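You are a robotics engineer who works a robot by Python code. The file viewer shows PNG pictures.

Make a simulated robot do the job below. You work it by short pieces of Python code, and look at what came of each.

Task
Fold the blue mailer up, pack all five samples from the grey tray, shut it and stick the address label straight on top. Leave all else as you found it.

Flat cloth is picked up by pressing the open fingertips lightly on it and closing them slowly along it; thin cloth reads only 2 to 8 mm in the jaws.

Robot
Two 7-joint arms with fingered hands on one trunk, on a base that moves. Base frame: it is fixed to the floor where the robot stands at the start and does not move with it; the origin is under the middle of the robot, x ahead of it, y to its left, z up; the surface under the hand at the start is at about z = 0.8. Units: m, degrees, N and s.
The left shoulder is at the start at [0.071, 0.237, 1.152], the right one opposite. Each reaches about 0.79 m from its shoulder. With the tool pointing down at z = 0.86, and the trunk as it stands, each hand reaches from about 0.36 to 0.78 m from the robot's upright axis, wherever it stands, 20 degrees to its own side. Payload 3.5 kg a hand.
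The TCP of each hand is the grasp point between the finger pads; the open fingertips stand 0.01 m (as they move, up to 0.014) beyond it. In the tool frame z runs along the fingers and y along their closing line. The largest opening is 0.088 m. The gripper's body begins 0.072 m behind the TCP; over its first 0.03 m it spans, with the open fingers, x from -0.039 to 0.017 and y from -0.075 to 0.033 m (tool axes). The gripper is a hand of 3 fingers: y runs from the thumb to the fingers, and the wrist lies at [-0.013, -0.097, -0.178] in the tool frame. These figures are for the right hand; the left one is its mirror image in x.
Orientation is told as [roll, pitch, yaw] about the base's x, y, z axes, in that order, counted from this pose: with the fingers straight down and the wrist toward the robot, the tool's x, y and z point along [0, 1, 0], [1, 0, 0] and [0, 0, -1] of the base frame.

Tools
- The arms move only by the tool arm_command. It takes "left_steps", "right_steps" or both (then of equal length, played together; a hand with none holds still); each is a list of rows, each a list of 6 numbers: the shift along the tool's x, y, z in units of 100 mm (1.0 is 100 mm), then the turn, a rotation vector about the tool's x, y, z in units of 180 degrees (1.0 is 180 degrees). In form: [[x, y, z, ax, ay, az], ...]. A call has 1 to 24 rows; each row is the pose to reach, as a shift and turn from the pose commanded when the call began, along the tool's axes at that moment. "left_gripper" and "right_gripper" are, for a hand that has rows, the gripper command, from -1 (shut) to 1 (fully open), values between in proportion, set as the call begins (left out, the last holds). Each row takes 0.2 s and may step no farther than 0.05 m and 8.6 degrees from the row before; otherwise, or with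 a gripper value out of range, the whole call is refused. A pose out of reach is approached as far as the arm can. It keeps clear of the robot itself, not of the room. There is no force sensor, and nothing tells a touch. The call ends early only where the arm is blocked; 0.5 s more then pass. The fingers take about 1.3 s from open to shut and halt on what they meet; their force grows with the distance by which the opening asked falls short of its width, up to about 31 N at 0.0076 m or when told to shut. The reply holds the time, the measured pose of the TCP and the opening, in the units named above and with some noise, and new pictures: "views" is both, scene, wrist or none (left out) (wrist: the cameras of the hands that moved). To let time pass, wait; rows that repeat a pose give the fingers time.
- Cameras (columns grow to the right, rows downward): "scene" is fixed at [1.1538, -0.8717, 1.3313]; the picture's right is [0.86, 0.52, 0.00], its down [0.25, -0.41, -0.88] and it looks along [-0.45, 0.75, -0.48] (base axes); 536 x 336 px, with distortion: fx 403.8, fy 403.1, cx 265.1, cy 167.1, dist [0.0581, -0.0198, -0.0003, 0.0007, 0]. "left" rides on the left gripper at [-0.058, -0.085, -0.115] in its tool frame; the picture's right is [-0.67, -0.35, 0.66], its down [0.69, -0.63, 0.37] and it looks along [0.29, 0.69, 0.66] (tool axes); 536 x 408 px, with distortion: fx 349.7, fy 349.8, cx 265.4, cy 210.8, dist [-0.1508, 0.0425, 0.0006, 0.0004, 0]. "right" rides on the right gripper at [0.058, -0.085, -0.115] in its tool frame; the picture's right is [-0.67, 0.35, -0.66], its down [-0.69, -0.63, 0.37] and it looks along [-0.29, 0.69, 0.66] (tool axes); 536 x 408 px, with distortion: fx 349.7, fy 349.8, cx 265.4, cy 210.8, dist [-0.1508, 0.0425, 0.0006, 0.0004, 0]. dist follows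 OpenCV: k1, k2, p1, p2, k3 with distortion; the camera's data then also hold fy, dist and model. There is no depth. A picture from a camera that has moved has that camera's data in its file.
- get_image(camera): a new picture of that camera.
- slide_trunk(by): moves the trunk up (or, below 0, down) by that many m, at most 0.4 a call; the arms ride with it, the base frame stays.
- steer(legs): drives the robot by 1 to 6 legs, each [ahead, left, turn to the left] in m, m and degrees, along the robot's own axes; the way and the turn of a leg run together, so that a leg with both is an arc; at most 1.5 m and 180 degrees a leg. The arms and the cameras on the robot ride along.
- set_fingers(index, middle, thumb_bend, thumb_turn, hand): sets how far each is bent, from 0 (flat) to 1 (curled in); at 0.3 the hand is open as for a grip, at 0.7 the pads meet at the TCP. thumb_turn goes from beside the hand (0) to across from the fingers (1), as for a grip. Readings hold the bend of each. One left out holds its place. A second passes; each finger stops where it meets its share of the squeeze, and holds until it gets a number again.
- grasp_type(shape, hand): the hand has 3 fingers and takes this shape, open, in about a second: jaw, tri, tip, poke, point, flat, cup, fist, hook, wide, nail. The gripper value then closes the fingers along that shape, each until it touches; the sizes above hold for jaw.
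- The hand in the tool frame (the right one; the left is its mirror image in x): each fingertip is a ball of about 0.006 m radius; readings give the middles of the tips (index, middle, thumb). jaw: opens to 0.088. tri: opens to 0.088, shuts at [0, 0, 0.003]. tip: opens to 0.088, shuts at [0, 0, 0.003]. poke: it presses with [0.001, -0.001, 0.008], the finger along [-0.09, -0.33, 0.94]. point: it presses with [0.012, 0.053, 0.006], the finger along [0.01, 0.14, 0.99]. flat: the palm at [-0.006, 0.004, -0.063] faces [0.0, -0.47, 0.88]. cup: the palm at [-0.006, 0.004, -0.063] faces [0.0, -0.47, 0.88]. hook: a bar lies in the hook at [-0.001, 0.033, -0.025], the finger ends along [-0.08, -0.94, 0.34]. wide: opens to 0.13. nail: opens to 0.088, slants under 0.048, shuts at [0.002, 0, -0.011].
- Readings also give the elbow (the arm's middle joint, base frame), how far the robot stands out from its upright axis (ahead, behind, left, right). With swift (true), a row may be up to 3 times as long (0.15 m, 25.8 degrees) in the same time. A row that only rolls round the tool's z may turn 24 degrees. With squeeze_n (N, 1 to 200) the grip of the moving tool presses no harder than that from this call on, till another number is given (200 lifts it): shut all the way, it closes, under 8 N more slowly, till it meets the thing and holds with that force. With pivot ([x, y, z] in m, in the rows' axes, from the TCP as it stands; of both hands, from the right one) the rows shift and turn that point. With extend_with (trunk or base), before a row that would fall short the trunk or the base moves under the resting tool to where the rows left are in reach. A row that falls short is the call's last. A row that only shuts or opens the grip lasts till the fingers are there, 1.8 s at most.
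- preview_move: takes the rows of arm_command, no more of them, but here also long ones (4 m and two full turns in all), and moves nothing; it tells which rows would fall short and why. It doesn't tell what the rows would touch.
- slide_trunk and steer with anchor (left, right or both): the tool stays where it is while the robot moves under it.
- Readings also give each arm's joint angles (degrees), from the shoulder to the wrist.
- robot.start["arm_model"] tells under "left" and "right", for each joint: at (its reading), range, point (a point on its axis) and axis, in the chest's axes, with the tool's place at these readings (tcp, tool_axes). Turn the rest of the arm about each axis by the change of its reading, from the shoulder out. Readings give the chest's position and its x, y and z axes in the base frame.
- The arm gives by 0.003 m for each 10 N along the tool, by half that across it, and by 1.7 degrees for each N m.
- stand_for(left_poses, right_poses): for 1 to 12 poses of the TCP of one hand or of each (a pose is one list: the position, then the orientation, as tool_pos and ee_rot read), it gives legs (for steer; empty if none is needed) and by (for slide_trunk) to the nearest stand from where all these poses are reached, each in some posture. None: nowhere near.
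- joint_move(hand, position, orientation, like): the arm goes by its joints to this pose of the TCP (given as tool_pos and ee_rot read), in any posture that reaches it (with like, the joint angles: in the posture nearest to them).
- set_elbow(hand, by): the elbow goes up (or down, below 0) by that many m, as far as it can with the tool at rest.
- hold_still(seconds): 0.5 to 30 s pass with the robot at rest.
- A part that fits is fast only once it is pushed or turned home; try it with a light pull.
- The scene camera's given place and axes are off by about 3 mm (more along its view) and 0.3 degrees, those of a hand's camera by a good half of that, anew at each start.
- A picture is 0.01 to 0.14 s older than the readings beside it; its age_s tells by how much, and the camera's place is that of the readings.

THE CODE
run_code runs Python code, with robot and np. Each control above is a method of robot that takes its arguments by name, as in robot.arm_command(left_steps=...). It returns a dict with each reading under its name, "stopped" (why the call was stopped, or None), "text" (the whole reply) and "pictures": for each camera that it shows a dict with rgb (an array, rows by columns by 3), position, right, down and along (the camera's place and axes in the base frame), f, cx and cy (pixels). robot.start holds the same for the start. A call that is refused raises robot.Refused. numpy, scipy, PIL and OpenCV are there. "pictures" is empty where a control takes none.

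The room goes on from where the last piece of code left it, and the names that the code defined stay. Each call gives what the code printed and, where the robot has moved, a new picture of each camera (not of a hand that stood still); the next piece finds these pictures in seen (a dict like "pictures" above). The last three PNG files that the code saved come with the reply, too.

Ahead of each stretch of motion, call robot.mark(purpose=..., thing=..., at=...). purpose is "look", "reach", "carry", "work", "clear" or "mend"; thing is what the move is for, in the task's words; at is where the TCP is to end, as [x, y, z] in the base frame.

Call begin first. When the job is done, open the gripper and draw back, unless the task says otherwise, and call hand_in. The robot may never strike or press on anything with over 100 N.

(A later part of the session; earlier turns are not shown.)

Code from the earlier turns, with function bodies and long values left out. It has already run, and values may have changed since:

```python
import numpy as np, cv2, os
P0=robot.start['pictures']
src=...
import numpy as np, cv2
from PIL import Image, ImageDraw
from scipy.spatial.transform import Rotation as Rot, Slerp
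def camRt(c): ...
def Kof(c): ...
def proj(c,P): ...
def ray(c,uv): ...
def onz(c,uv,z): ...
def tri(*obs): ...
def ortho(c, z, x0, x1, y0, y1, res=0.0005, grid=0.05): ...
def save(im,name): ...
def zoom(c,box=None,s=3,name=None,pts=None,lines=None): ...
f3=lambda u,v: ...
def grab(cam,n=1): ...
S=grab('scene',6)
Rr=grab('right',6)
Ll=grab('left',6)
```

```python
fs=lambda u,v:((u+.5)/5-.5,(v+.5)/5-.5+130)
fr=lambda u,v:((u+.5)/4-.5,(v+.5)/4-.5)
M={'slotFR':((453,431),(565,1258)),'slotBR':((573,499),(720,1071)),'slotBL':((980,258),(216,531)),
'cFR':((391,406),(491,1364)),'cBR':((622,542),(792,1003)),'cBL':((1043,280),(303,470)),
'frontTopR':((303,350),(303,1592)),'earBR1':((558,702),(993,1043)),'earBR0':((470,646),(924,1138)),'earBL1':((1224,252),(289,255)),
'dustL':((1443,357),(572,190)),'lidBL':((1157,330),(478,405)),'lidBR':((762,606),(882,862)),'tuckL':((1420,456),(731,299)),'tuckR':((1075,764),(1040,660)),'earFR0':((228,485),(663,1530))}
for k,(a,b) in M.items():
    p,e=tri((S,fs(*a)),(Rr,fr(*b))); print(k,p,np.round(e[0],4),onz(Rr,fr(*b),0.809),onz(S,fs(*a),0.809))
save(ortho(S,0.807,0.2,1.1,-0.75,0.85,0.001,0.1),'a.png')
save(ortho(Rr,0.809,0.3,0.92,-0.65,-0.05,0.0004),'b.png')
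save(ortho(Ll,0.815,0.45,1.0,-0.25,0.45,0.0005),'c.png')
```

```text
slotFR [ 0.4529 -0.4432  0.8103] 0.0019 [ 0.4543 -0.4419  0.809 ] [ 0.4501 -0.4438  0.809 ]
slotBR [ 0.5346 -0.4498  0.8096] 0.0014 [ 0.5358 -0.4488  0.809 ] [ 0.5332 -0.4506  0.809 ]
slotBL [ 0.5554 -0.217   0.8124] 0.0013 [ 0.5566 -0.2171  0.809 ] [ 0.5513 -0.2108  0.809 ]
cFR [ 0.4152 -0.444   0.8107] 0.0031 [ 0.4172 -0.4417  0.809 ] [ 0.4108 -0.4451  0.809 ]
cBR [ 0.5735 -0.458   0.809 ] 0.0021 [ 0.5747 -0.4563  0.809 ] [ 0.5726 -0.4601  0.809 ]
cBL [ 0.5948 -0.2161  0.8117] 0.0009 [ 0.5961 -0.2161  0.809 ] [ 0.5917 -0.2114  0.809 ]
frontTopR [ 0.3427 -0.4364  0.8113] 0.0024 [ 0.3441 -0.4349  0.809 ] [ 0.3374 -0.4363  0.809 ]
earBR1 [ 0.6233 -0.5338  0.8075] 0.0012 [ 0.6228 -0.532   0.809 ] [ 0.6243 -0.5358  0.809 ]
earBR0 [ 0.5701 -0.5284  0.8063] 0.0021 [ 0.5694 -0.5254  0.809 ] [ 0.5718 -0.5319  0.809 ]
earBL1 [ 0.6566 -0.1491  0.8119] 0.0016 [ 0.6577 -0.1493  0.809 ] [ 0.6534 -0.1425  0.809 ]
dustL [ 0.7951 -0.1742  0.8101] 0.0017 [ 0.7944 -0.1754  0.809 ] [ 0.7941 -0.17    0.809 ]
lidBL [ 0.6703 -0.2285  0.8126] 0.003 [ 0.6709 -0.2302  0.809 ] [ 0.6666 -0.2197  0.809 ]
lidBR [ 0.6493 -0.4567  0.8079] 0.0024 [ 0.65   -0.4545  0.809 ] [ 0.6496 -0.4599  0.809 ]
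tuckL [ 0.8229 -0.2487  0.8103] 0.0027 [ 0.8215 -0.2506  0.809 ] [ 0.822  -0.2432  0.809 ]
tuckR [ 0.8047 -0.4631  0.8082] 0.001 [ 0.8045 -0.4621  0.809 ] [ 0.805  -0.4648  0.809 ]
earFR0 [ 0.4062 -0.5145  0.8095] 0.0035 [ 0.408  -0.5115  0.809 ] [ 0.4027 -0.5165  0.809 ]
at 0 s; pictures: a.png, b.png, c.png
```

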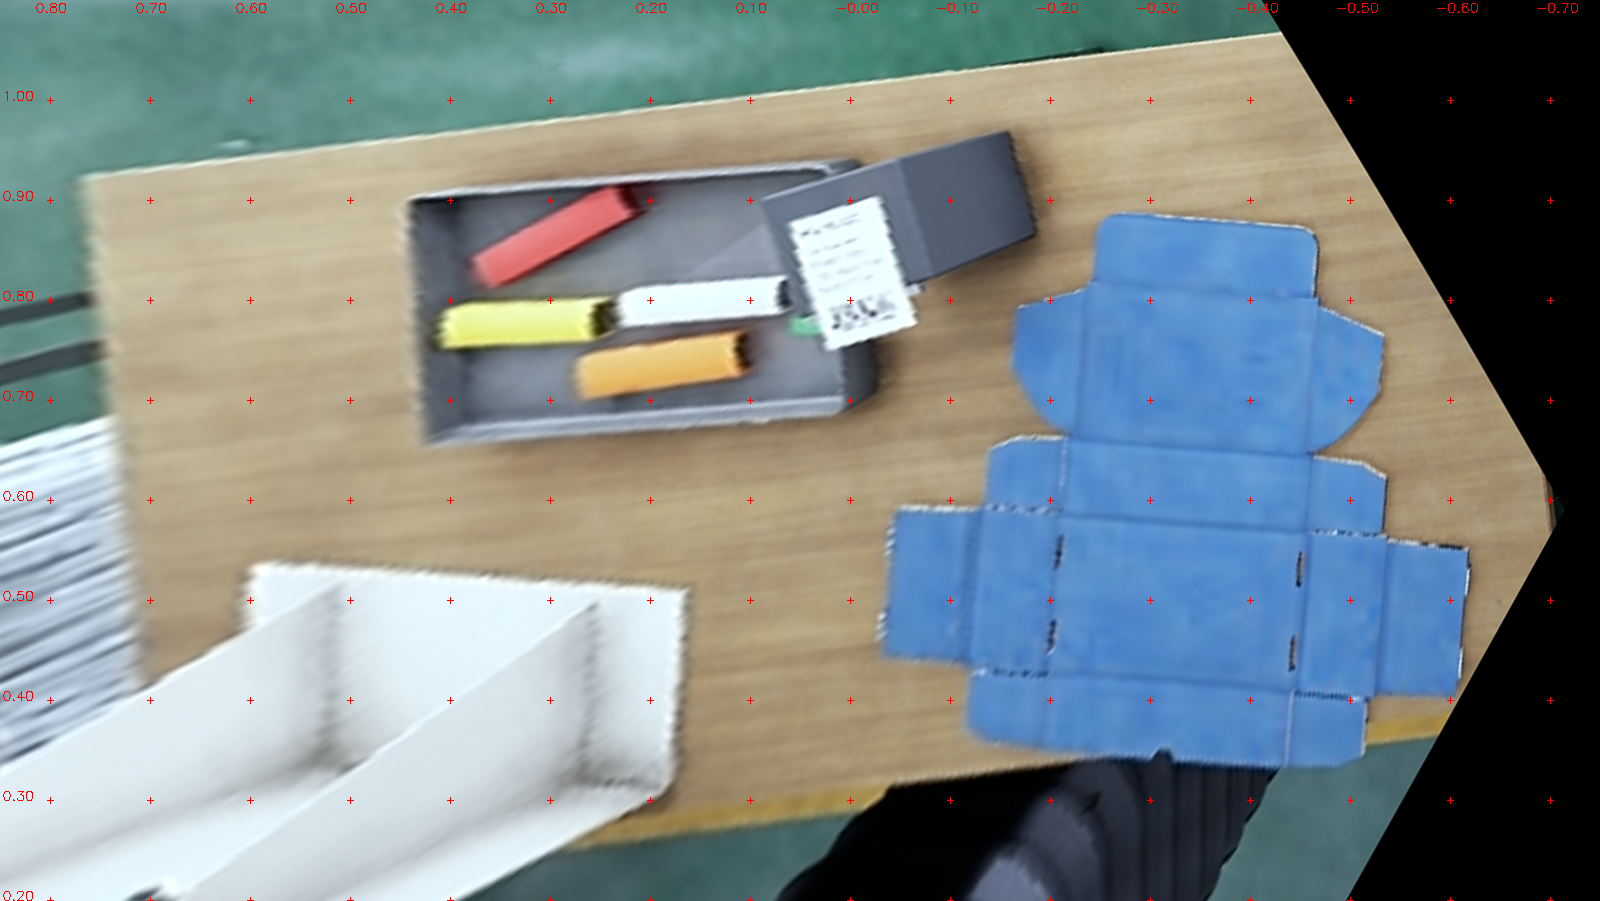

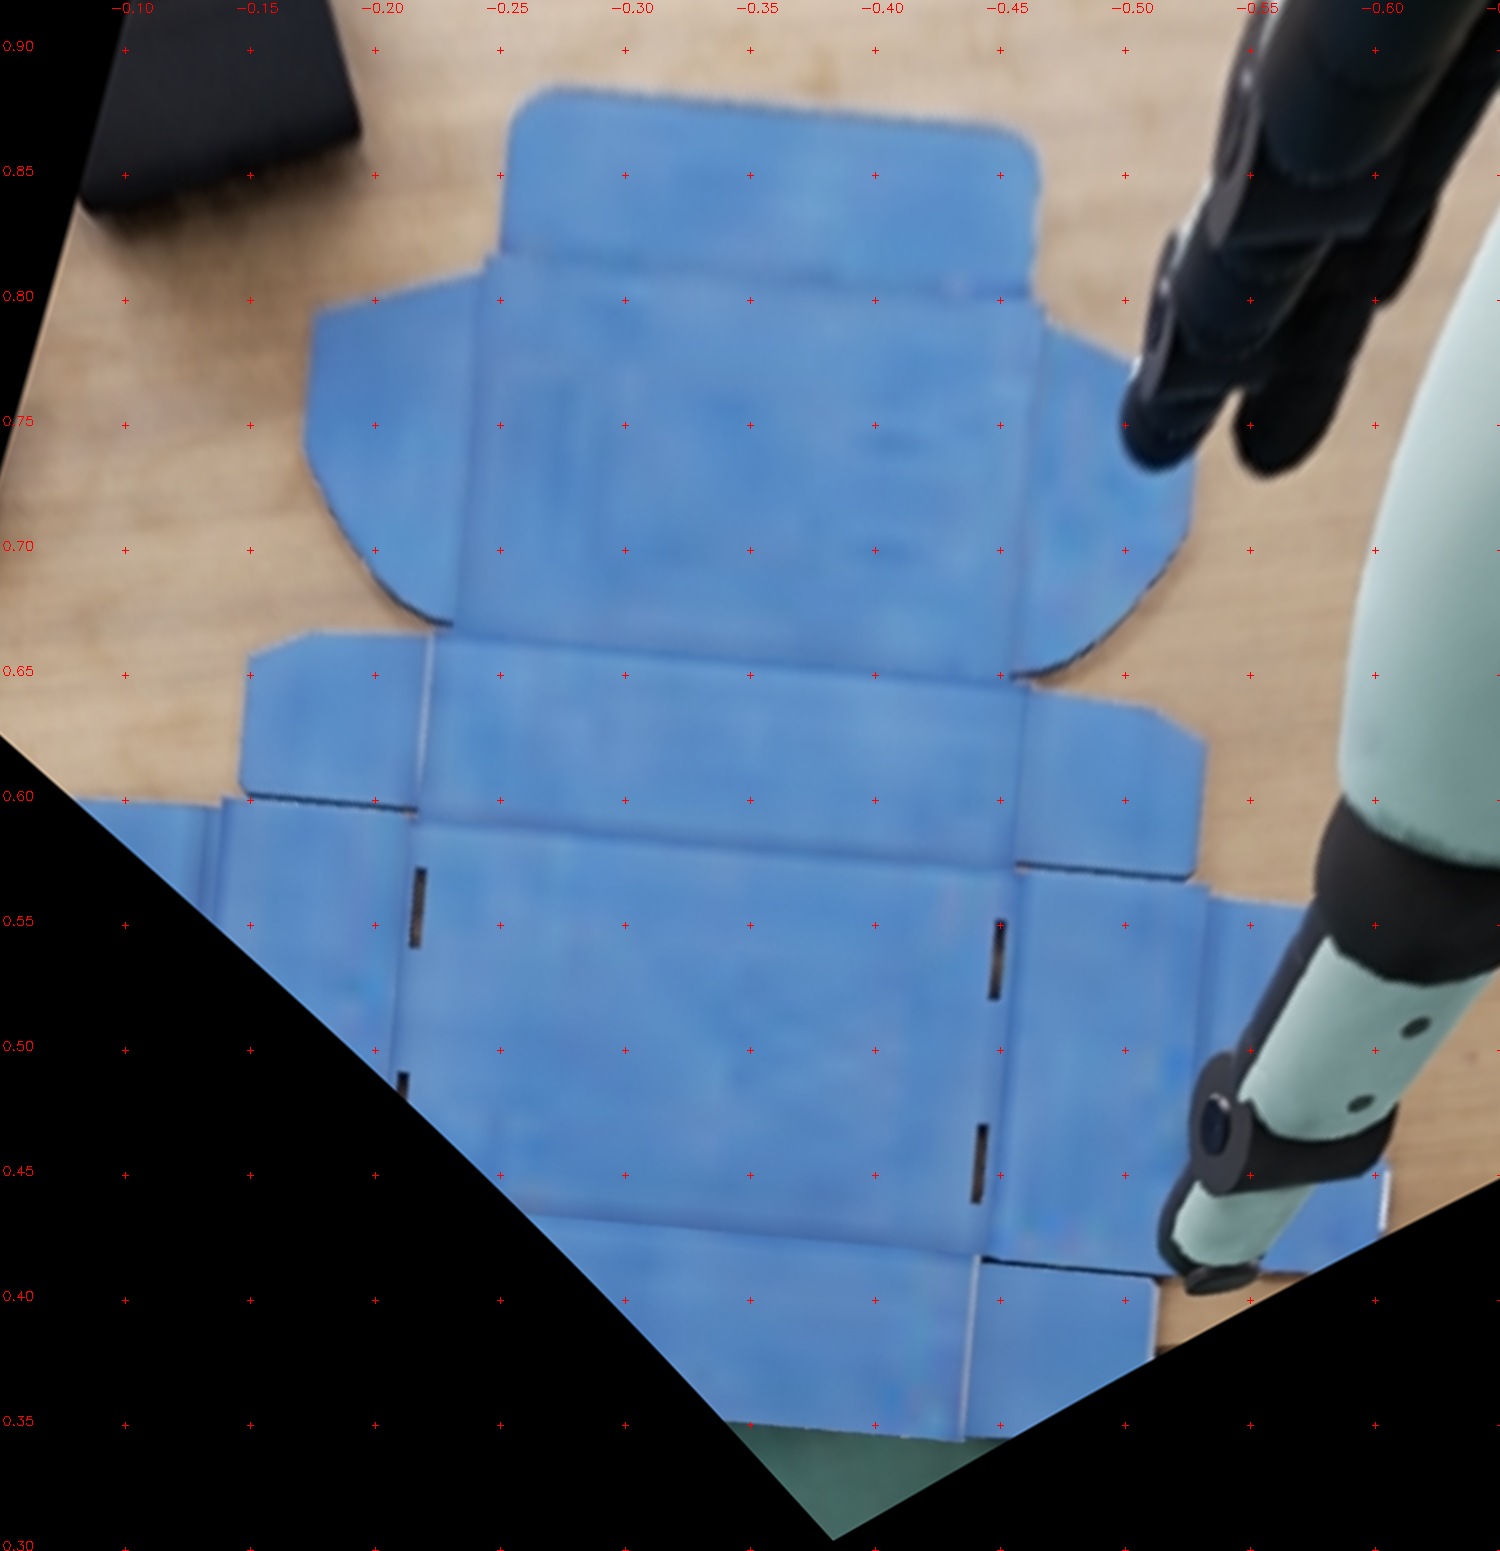

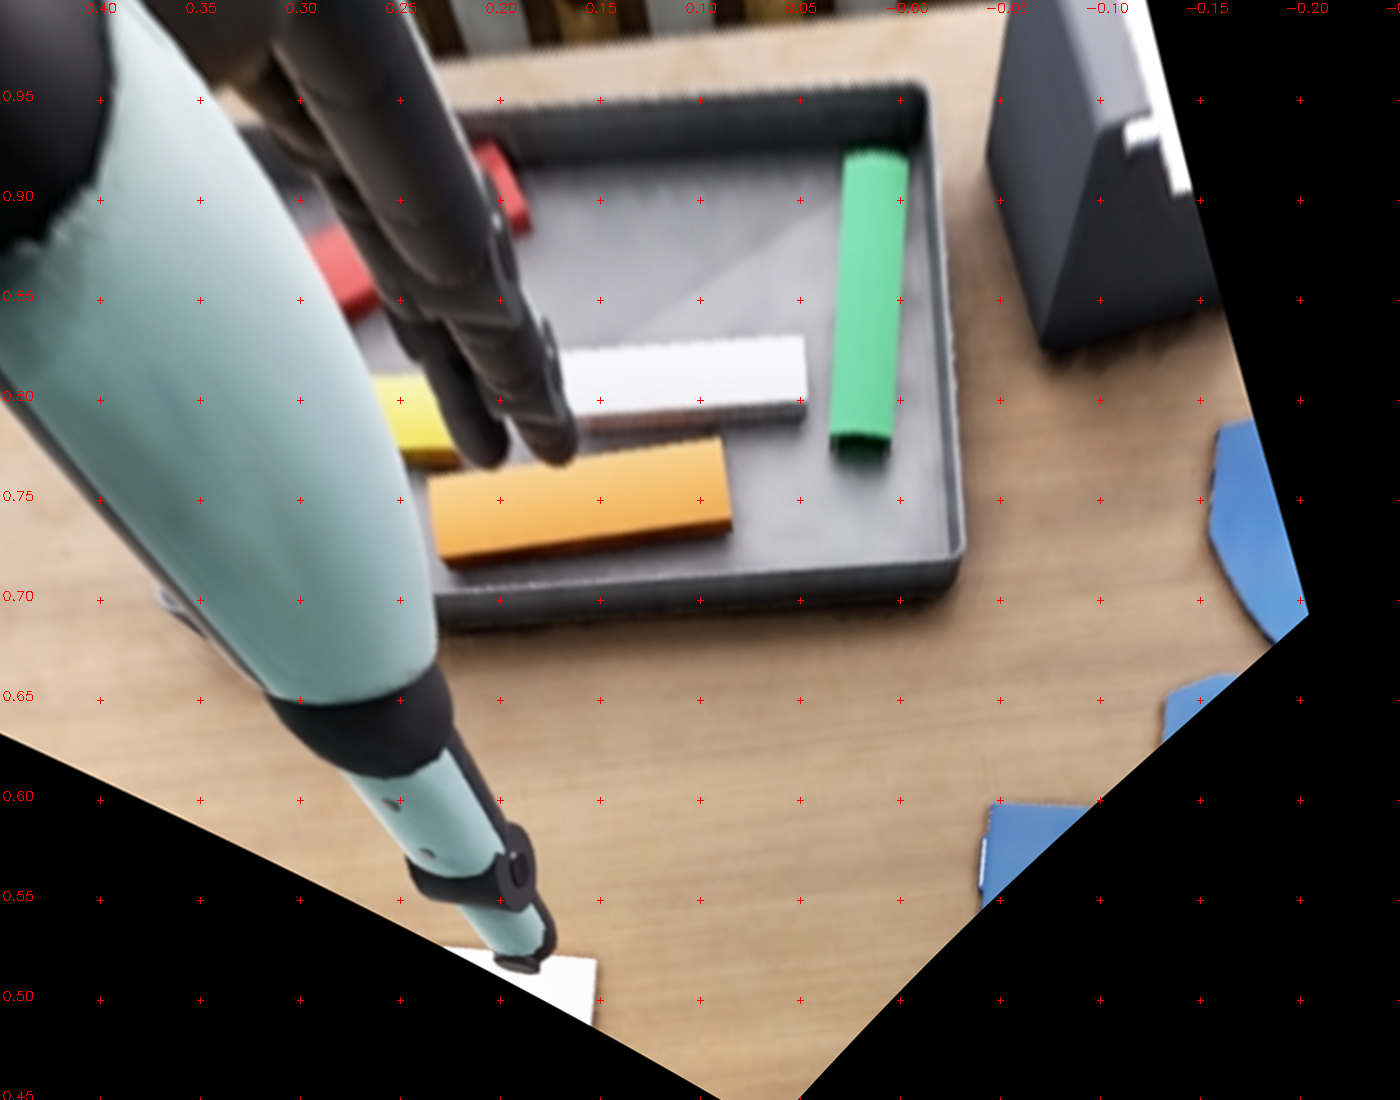

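```python
zoom(Ll,(280,0,536,220),6,'a.png'); zoom(Rr,(0,0,210,130),7,'b.png'); zoom(S,(0,0,300,110),5,'c.png',pts=[np.array(robot.start[h+'_tool_pos'])+np.array([t[1],t[0],-t[2]]) for h in('left','right') for t in robot.start[h+'_fingertips']])
```

```text
at 0 s; pictures: a.png, b.png, c.png
```

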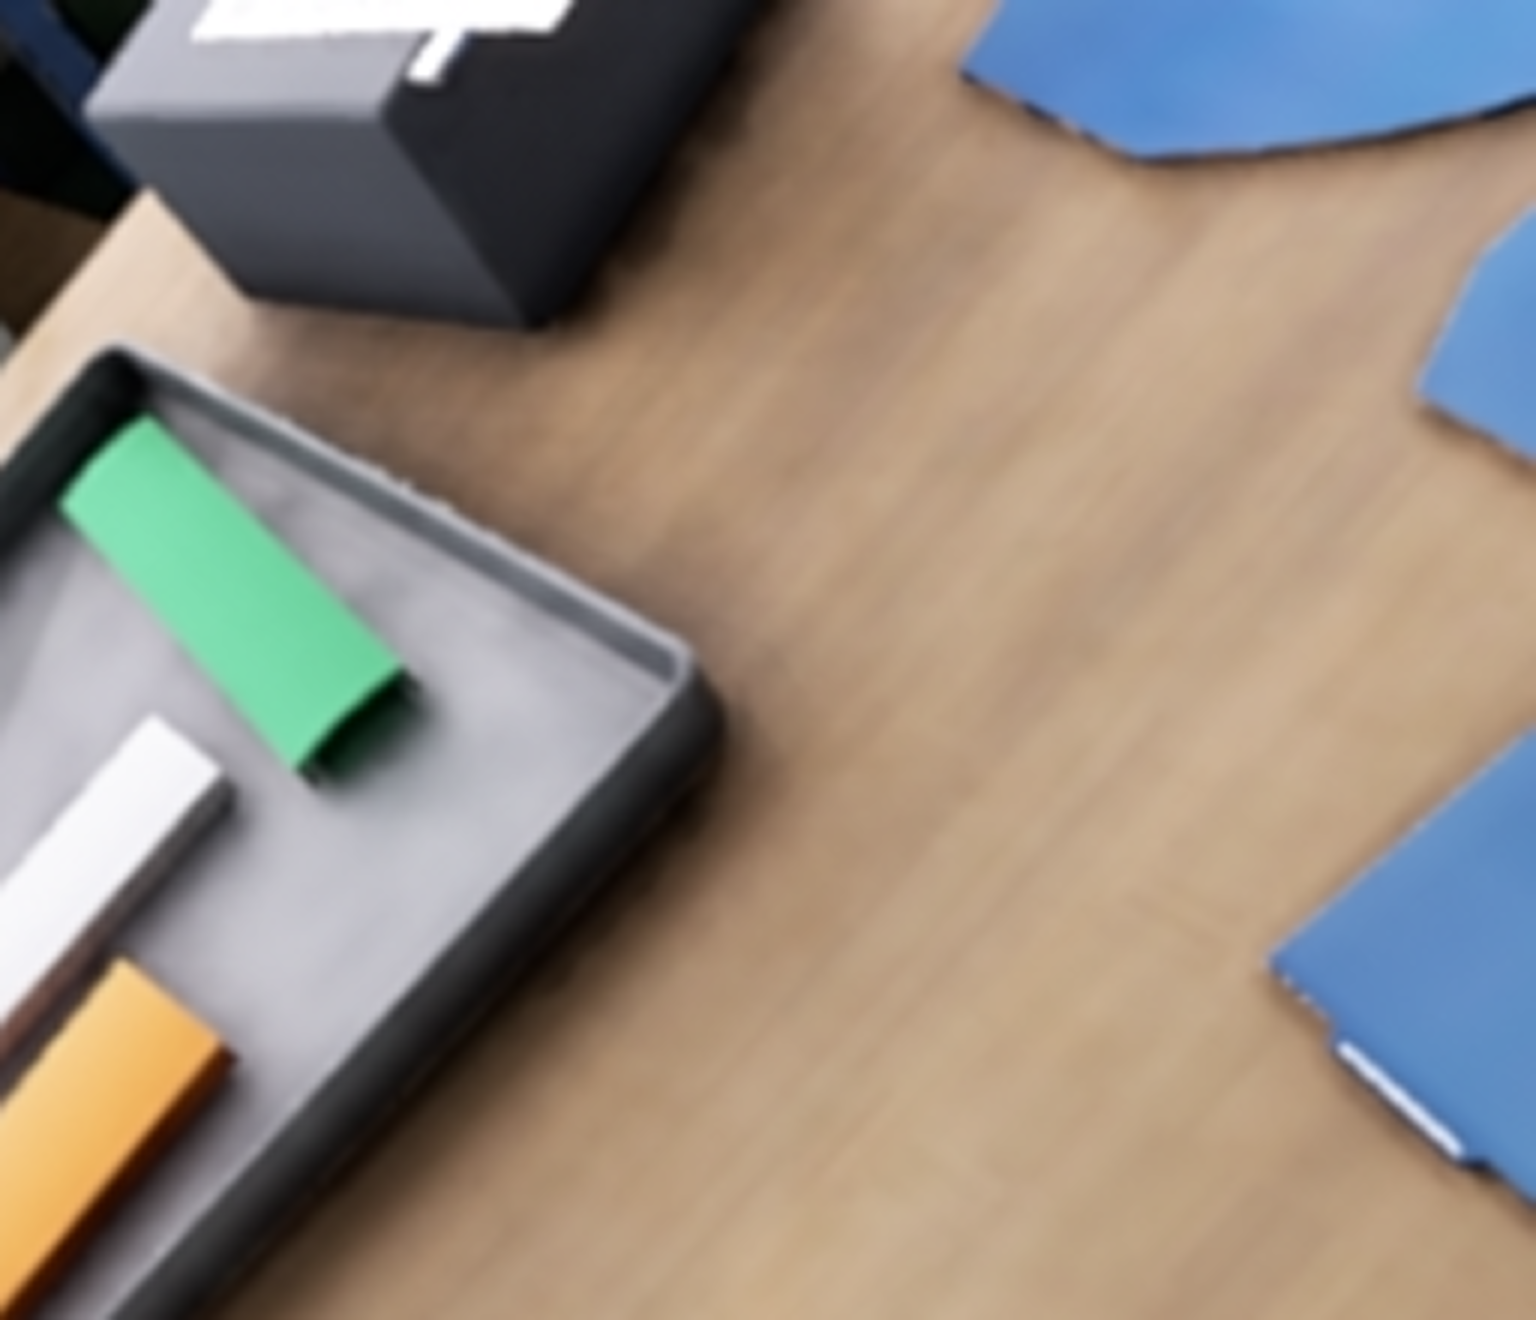

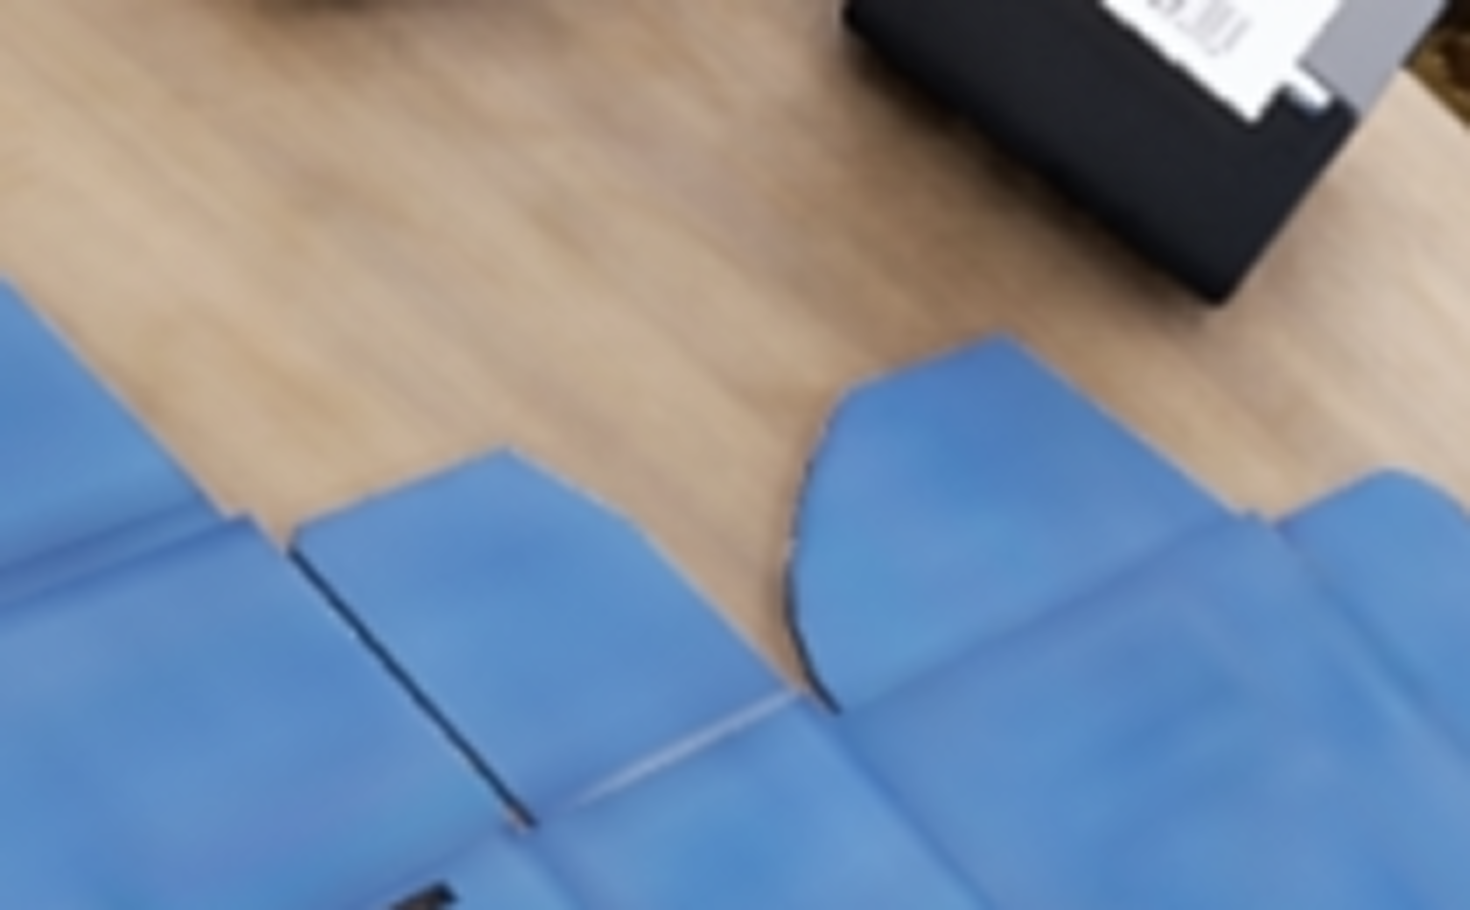

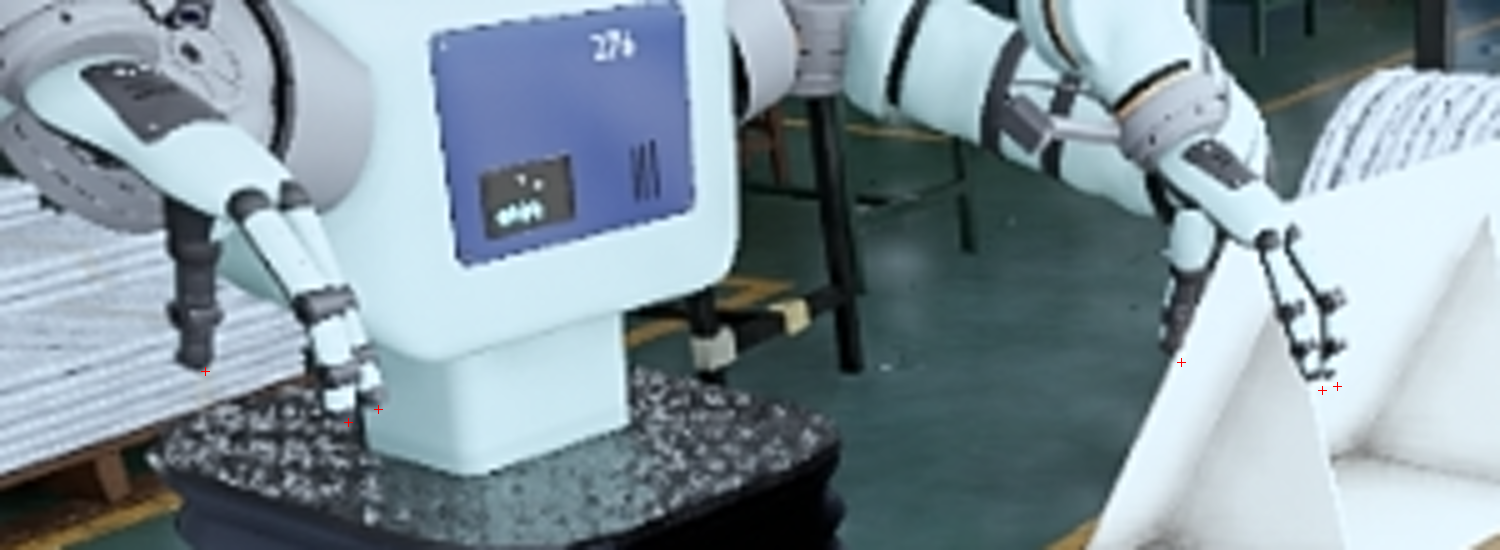

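```python
from scipy.optimize import least_squares
R0=np.array([[0,1,0],[1,0,0],[0,0,-1.]]).T
def rpy2R(e): return Rot.from_euler('xyz',e,degrees=True).as_matrix()@R0
def R2rpy(R): return Rot.from_matrix(R@R0.T).as_euler('xyz',degrees=True)
def tipsW(r,h): return np.array(r[h+'_tool_pos'])+np.array(r[h+'_fingertips'])@rpy2R(r[h+'_ee_rot']).T
def corr(c,d):
    # d: 3 shift in camera axes, 3 rotvec in camera axes
    R,t=camRt(c); c=dict(c); c['position']=t+R.T@d[:3]; R2=Rot.from_rotvec(d[3:]).as_matrix().T@R
    c['right'],c['down'],c['along']=R2; return c
Z=lambda s,u0=0,v0=0:(lambda u,v:((u+.5)/s-.5+u0,(v+.5)/s-.5+v0))
fl=Z(6,280,0); fr7=Z(7); fs9=Z(9,270,100); fs5=Z(5)
obs={k:{'S':fs(*a),'R':fr(*b)} for k,(a,b) in M.items()}
obs['dustL']['L']=fl(962,70); obs['dustL']['R']=fr7(1003,331)
obs['earBL1']['L']=fl(1418,390); obs['earBL1']['R']=fr7(507,446)
obs['earBL2']={'L':fl(1480,258),'R':fr7(632,520),'S':fs(1216,282)}
obs['dustL2']={'L':fl(1130,155),'R':fr7(848,388)}
obs['innerLB']={'L':fl(1270,962),'S':fs(1229,151)}
flat=set(obs)
obs['blkFL']={'L':fl(535,330),'R':fr7(838,18)}
obs['blkFR']={'R':fr7(1218,308),'S':fs9(400,1035)}
obs['blkTFR']={'R':fr7(1358,120),'S':fs9(412,792)}
obs['blkTBL']={'L':fl(84,110),'S':fs9(900,608)}
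obs['orng1']={'L':fl(122,957),'S':fs9(520,470)}
obs['orng2']={'L':fl(236,1050),'S':fs9(385,452)}
obs['wh1']={'L':fl(154,714),'S':fs9(630,566)}
obs['wh2']={'L':fl(222,770),'S':fs9(516,545)}
obs['lab']={'R':fr7(1254,123),'S':fs9(288,727)}
cams={'S':S,'R':Rr,'L':Ll}
names=list(obs)
X0=np.array([tri(*[(cams[c],uv) for c,uv in obs[k].items()])[0] for k in names])
tr=tipsW(robot.start,'right'); tl=tipsW(robot.start,'left')
known=[('S',tr[2],fs5(195,355)),('S',tr[1],fs5(338,405)),('S',tr[0],fs5(369,392)),('S',tl[2],fs5(1171,345)),('S',tl[0],fs5(1313,372)),('S',tl[1],fs5(1328,369))]
def res(x):
    D={c:x[6*i:6*i+6] for i,c in enumerate('SRL')}; C={c:corr(cams[c],D[c]) for c in D}
    z=x[18]; X=x[19:].reshape(-1,3); r=[]
    for k,p in zip(names,X):
        for c,uv in obs[k].items(): r+=list((proj(C[c],p)-uv)/0.5)
        if k in flat: r.append((p[2]-z)/0.0015)
    for c,p,uv in known: r+=list((proj(C[c],p)-uv)/0.8)
    r+=list(D['S']/np.array([.003,.003,.005,.005,.005,.005]))
    for c in 'RL': r+=list(D[c]/np.array([.0018,.0018,.002,.0035,.0035,.0035]))
    return np.array(r)
sol=least_squares(res,np.r_[np.zeros(18),0.805,X0.ravel()],loss='soft_l1')
print(sol.x[:18].reshape(3,6),sol.x[18],np.sqrt(np.mean(sol.fun**2)))
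cov=np.linalg.inv(sol.jac.T@sol.jac); print(np.sqrt(np.diag(cov))[:19])
for k,p in zip(names,sol.x[19:].reshape(-1,3)): print(k,p)
DC={'scene':sol.x[:6],'right':sol.x[6:12],'left':sol.x[12:18]}
zoom(corr(Rr,DC['right']),(150,130,400,408),5,'a.png',pts=tr); zoom(corr(Ll,DC['left']),(136,130,386,408),5,'b.png',pts=tl)
```

```text
[[ 0.0019  0.0019 -0.001  -0.0072  0.0019  0.0033]
 [ 0.0008  0.002  -0.0055 -0.0014 -0.      0.0001]
 [ 0.0004 -0.0008 -0.0042  0.0012  0.0016 -0.0006]] 0.8020823924456014 0.5633928972136975
[0.0028 0.0027 0.0028 0.0026 0.0025 0.0022 0.0016 0.0018 0.002  0.0029
 0.0028 0.0026 0.0015 0.0019 0.002  0.0034 0.0032 0.003  0.0015]
slotFR [ 0.4529 -0.445   0.802 ]
slotBR [ 0.5363 -0.4521  0.8021]
slotBL [ 0.5578 -0.2147  0.8023]
cFR [ 0.4147 -0.4451  0.802 ]
cBR [ 0.576  -0.4603  0.8019]
cBL [ 0.598  -0.2139  0.8023]
frontTopR [ 0.3399 -0.4377  0.802 ]
earBR1 [ 0.6259 -0.5373  0.8019]
earBR0 [ 0.5719 -0.5316  0.8005]
earBL1 [ 0.661  -0.1456  0.8024]
dustL [ 0.8005 -0.1727  0.8024]
lidBL [ 0.6748 -0.2279  0.8026]
lidBR [ 0.653  -0.4592  0.8015]
tuckL [ 0.8285 -0.2491  0.8028]
tuckR [ 0.8094 -0.4665  0.8028]
earFR0 [ 0.4052 -0.5167  0.8019]
earBL2 [ 0.6718 -0.1715  0.8019]
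dustL2 [ 0.748  -0.1673  0.8018]
innerLB [ 0.6033 -0.0528  0.8022]
blkFL [ 0.8439 -0.0788  0.8016]
blkFR [ 0.8742 -0.1923  0.8024]
blkTFR [ 0.8737 -0.1929  0.8735]
blkTBL [ 0.9438 -0.0496  0.8742]
orng1 [0.7849 0.0878 0.812 ]
orng2 [0.7416 0.0816 0.8099]
wh1 [0.8375 0.0458 0.8113]
wh2 [0.8038 0.0434 0.8121]
lab [ 0.8362 -0.1834  0.8746]
at 0 s; pictures: a.png, b.png
```

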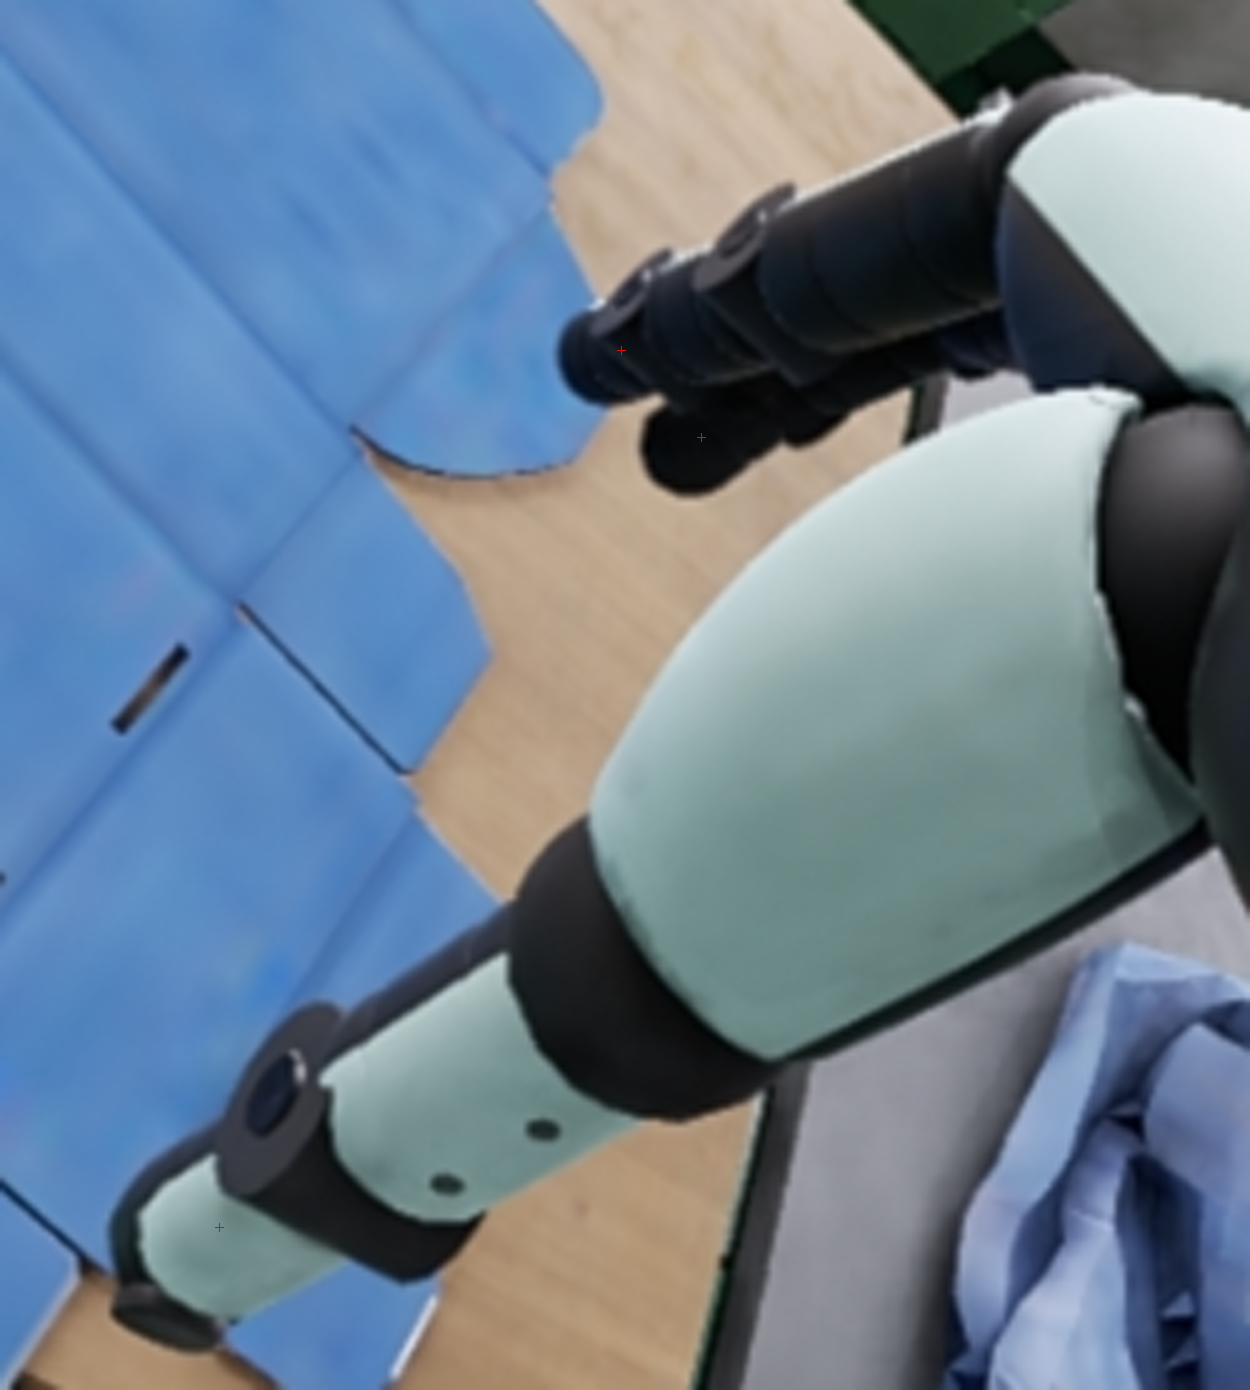

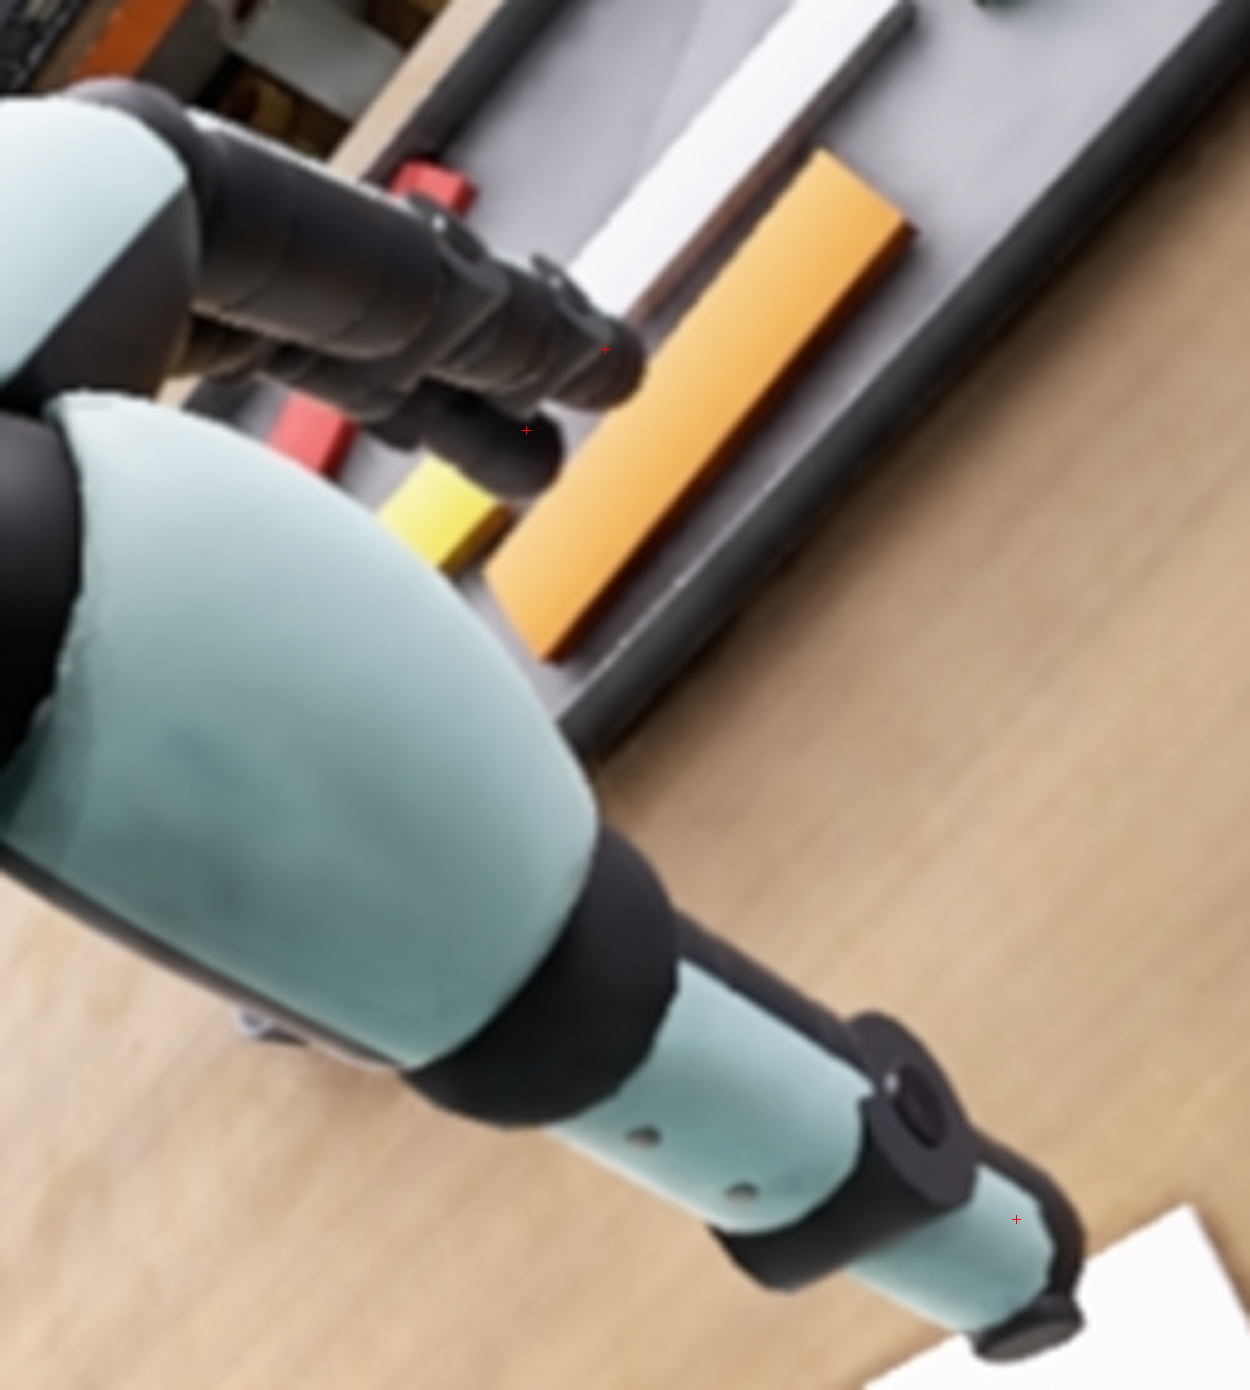

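```python
zr=Z(5,150,130); zl=Z(5,136,130)
known+= [('R',tr[0],zr(603,358)),('R',tr[1],zr(690,447)),('L',tl[0],zl(603,363)),('L',tl[1],zl(515,450))]
sol=least_squares(res,sol.x,loss='soft_l1')
print(sol.x[:18].reshape(3,6),sol.x[18],np.sqrt(np.mean(sol.fun**2)))
DC={'scene':sol.x[:6],'right':sol.x[6:12],'left':sol.x[12:18]}
PT=dict(zip(names,sol.x[19:].reshape(-1,3)))
for k in PT: print(k,PT[k])
Sc,Rc,Lc=corr(S,DC['scene']),corr(Rr,DC['right']),corr(Ll,DC['left'])
def orthoB(c,org,yaw,z,u0,u1,v0,v1,res=0.0004,grid=0.02):
    us=np.arange(u1,u0,-res); vs=np.arange(v1,v0,-res); U,V=np.meshgrid(us,vs,indexing='ij')
    ca,sa=np.cos(np.radians(yaw)),np.sin(np.radians(yaw))
    uv=proj(c,np.stack([org[0]+ca*U-sa*V,org[1]+sa*U+ca*V,np.full_like(U,z)],-1)).astype(np.float32)
    im=np.ascontiguousarray(cv2.remap(c['rgb'],uv[...,0],uv[...,1],cv2.INTER_CUBIC))
    for x in np.arange(np.ceil(u0/grid)*grid,u1,grid):
        r=int(round((u1-x)/res)); cv2.putText(im,'%d'%round(x*1000),(2,r+4),0,0.4,(255,0,0),1)
        for y in np.arange(np.ceil(v0/grid)*grid,v1,grid):
            cv2.drawMarker(im,(int(round((v1-y)/res)),r),(255,0,0),cv2.MARKER_CROSS,5,1)
    for y in np.arange(np.ceil(v0/grid)*grid,v1,grid): cv2.putText(im,'%d'%round(y*1000),(int(round((v1-y)/res))-12,12),0,0.4,(255,0,0),1)
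    return im
yaw=np.degrees(np.arctan2(-(PT['cBL'][0]-PT['cBR'][0]),PT['cBL'][1]-PT['cBR'][1])); 
org=(PT['cFR']+PT['cBL'])/2; print(yaw,org)
save(orthoB(Rc,org,-4.9,sol.x[18],-0.18,0.40,-0.31,0.31),'a.png'); save(orthoB(Sc,org,-4.9,sol.x[18],-0.18,0.40,-0.31,0.31),'b.png')
```

```text
[[ 0.0024  0.0019 -0.0009 -0.0072  0.0015  0.0032]
 [ 0.0025  0.001  -0.0042 -0.0019 -0.0002 -0.0005]
 [ 0.0009 -0.0023 -0.0031  0.0031  0.0019 -0.0015]] 0.8031457366412952 0.5716004770770429
slotFR [ 0.4546 -0.4458  0.803 ]
slotBR [ 0.5379 -0.4529  0.8032]
slotBL [ 0.5592 -0.2159  0.8033]
cFR [ 0.4164 -0.446   0.803 ]
cBR [ 0.5775 -0.4611  0.803 ]
cBL [ 0.5993 -0.2151  0.8034]
frontTopR [ 0.3418 -0.4386  0.8031]
earBR1 [ 0.6274 -0.5379  0.803 ]
earBR0 [ 0.5734 -0.5323  0.8016]
earBL1 [ 0.6622 -0.1468  0.8034]
dustL [ 0.8013 -0.1739  0.8034]
lidBL [ 0.676  -0.2291  0.8037]
lidBR [ 0.6543 -0.4599  0.8026]
tuckL [ 0.8293 -0.2501  0.8039]
tuckR [ 0.8104 -0.4671  0.8039]
earFR0 [ 0.407  -0.5175  0.803 ]
earBL2 [ 0.673  -0.1726  0.8029]
dustL2 [ 0.7489 -0.1685  0.8029]
innerLB [ 0.6046 -0.0542  0.8032]
blkFL [ 0.8445 -0.0803  0.8027]
blkFR [ 0.8749 -0.1935  0.8034]
blkTFR [ 0.8744 -0.194   0.8744]
blkTBL [ 0.9444 -0.0512  0.8751]
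orng1 [0.7857 0.0858 0.813 ]
orng2 [0.7425 0.0797 0.8109]
wh1 [0.8382 0.044  0.8123]
wh2 [0.8046 0.0416 0.8131]
lab [ 0.837  -0.1846  0.8755]
-5.0592130341304955 [ 0.5079 -0.3305  0.8032]
at 0 s; pictures: a.png, b.png
```

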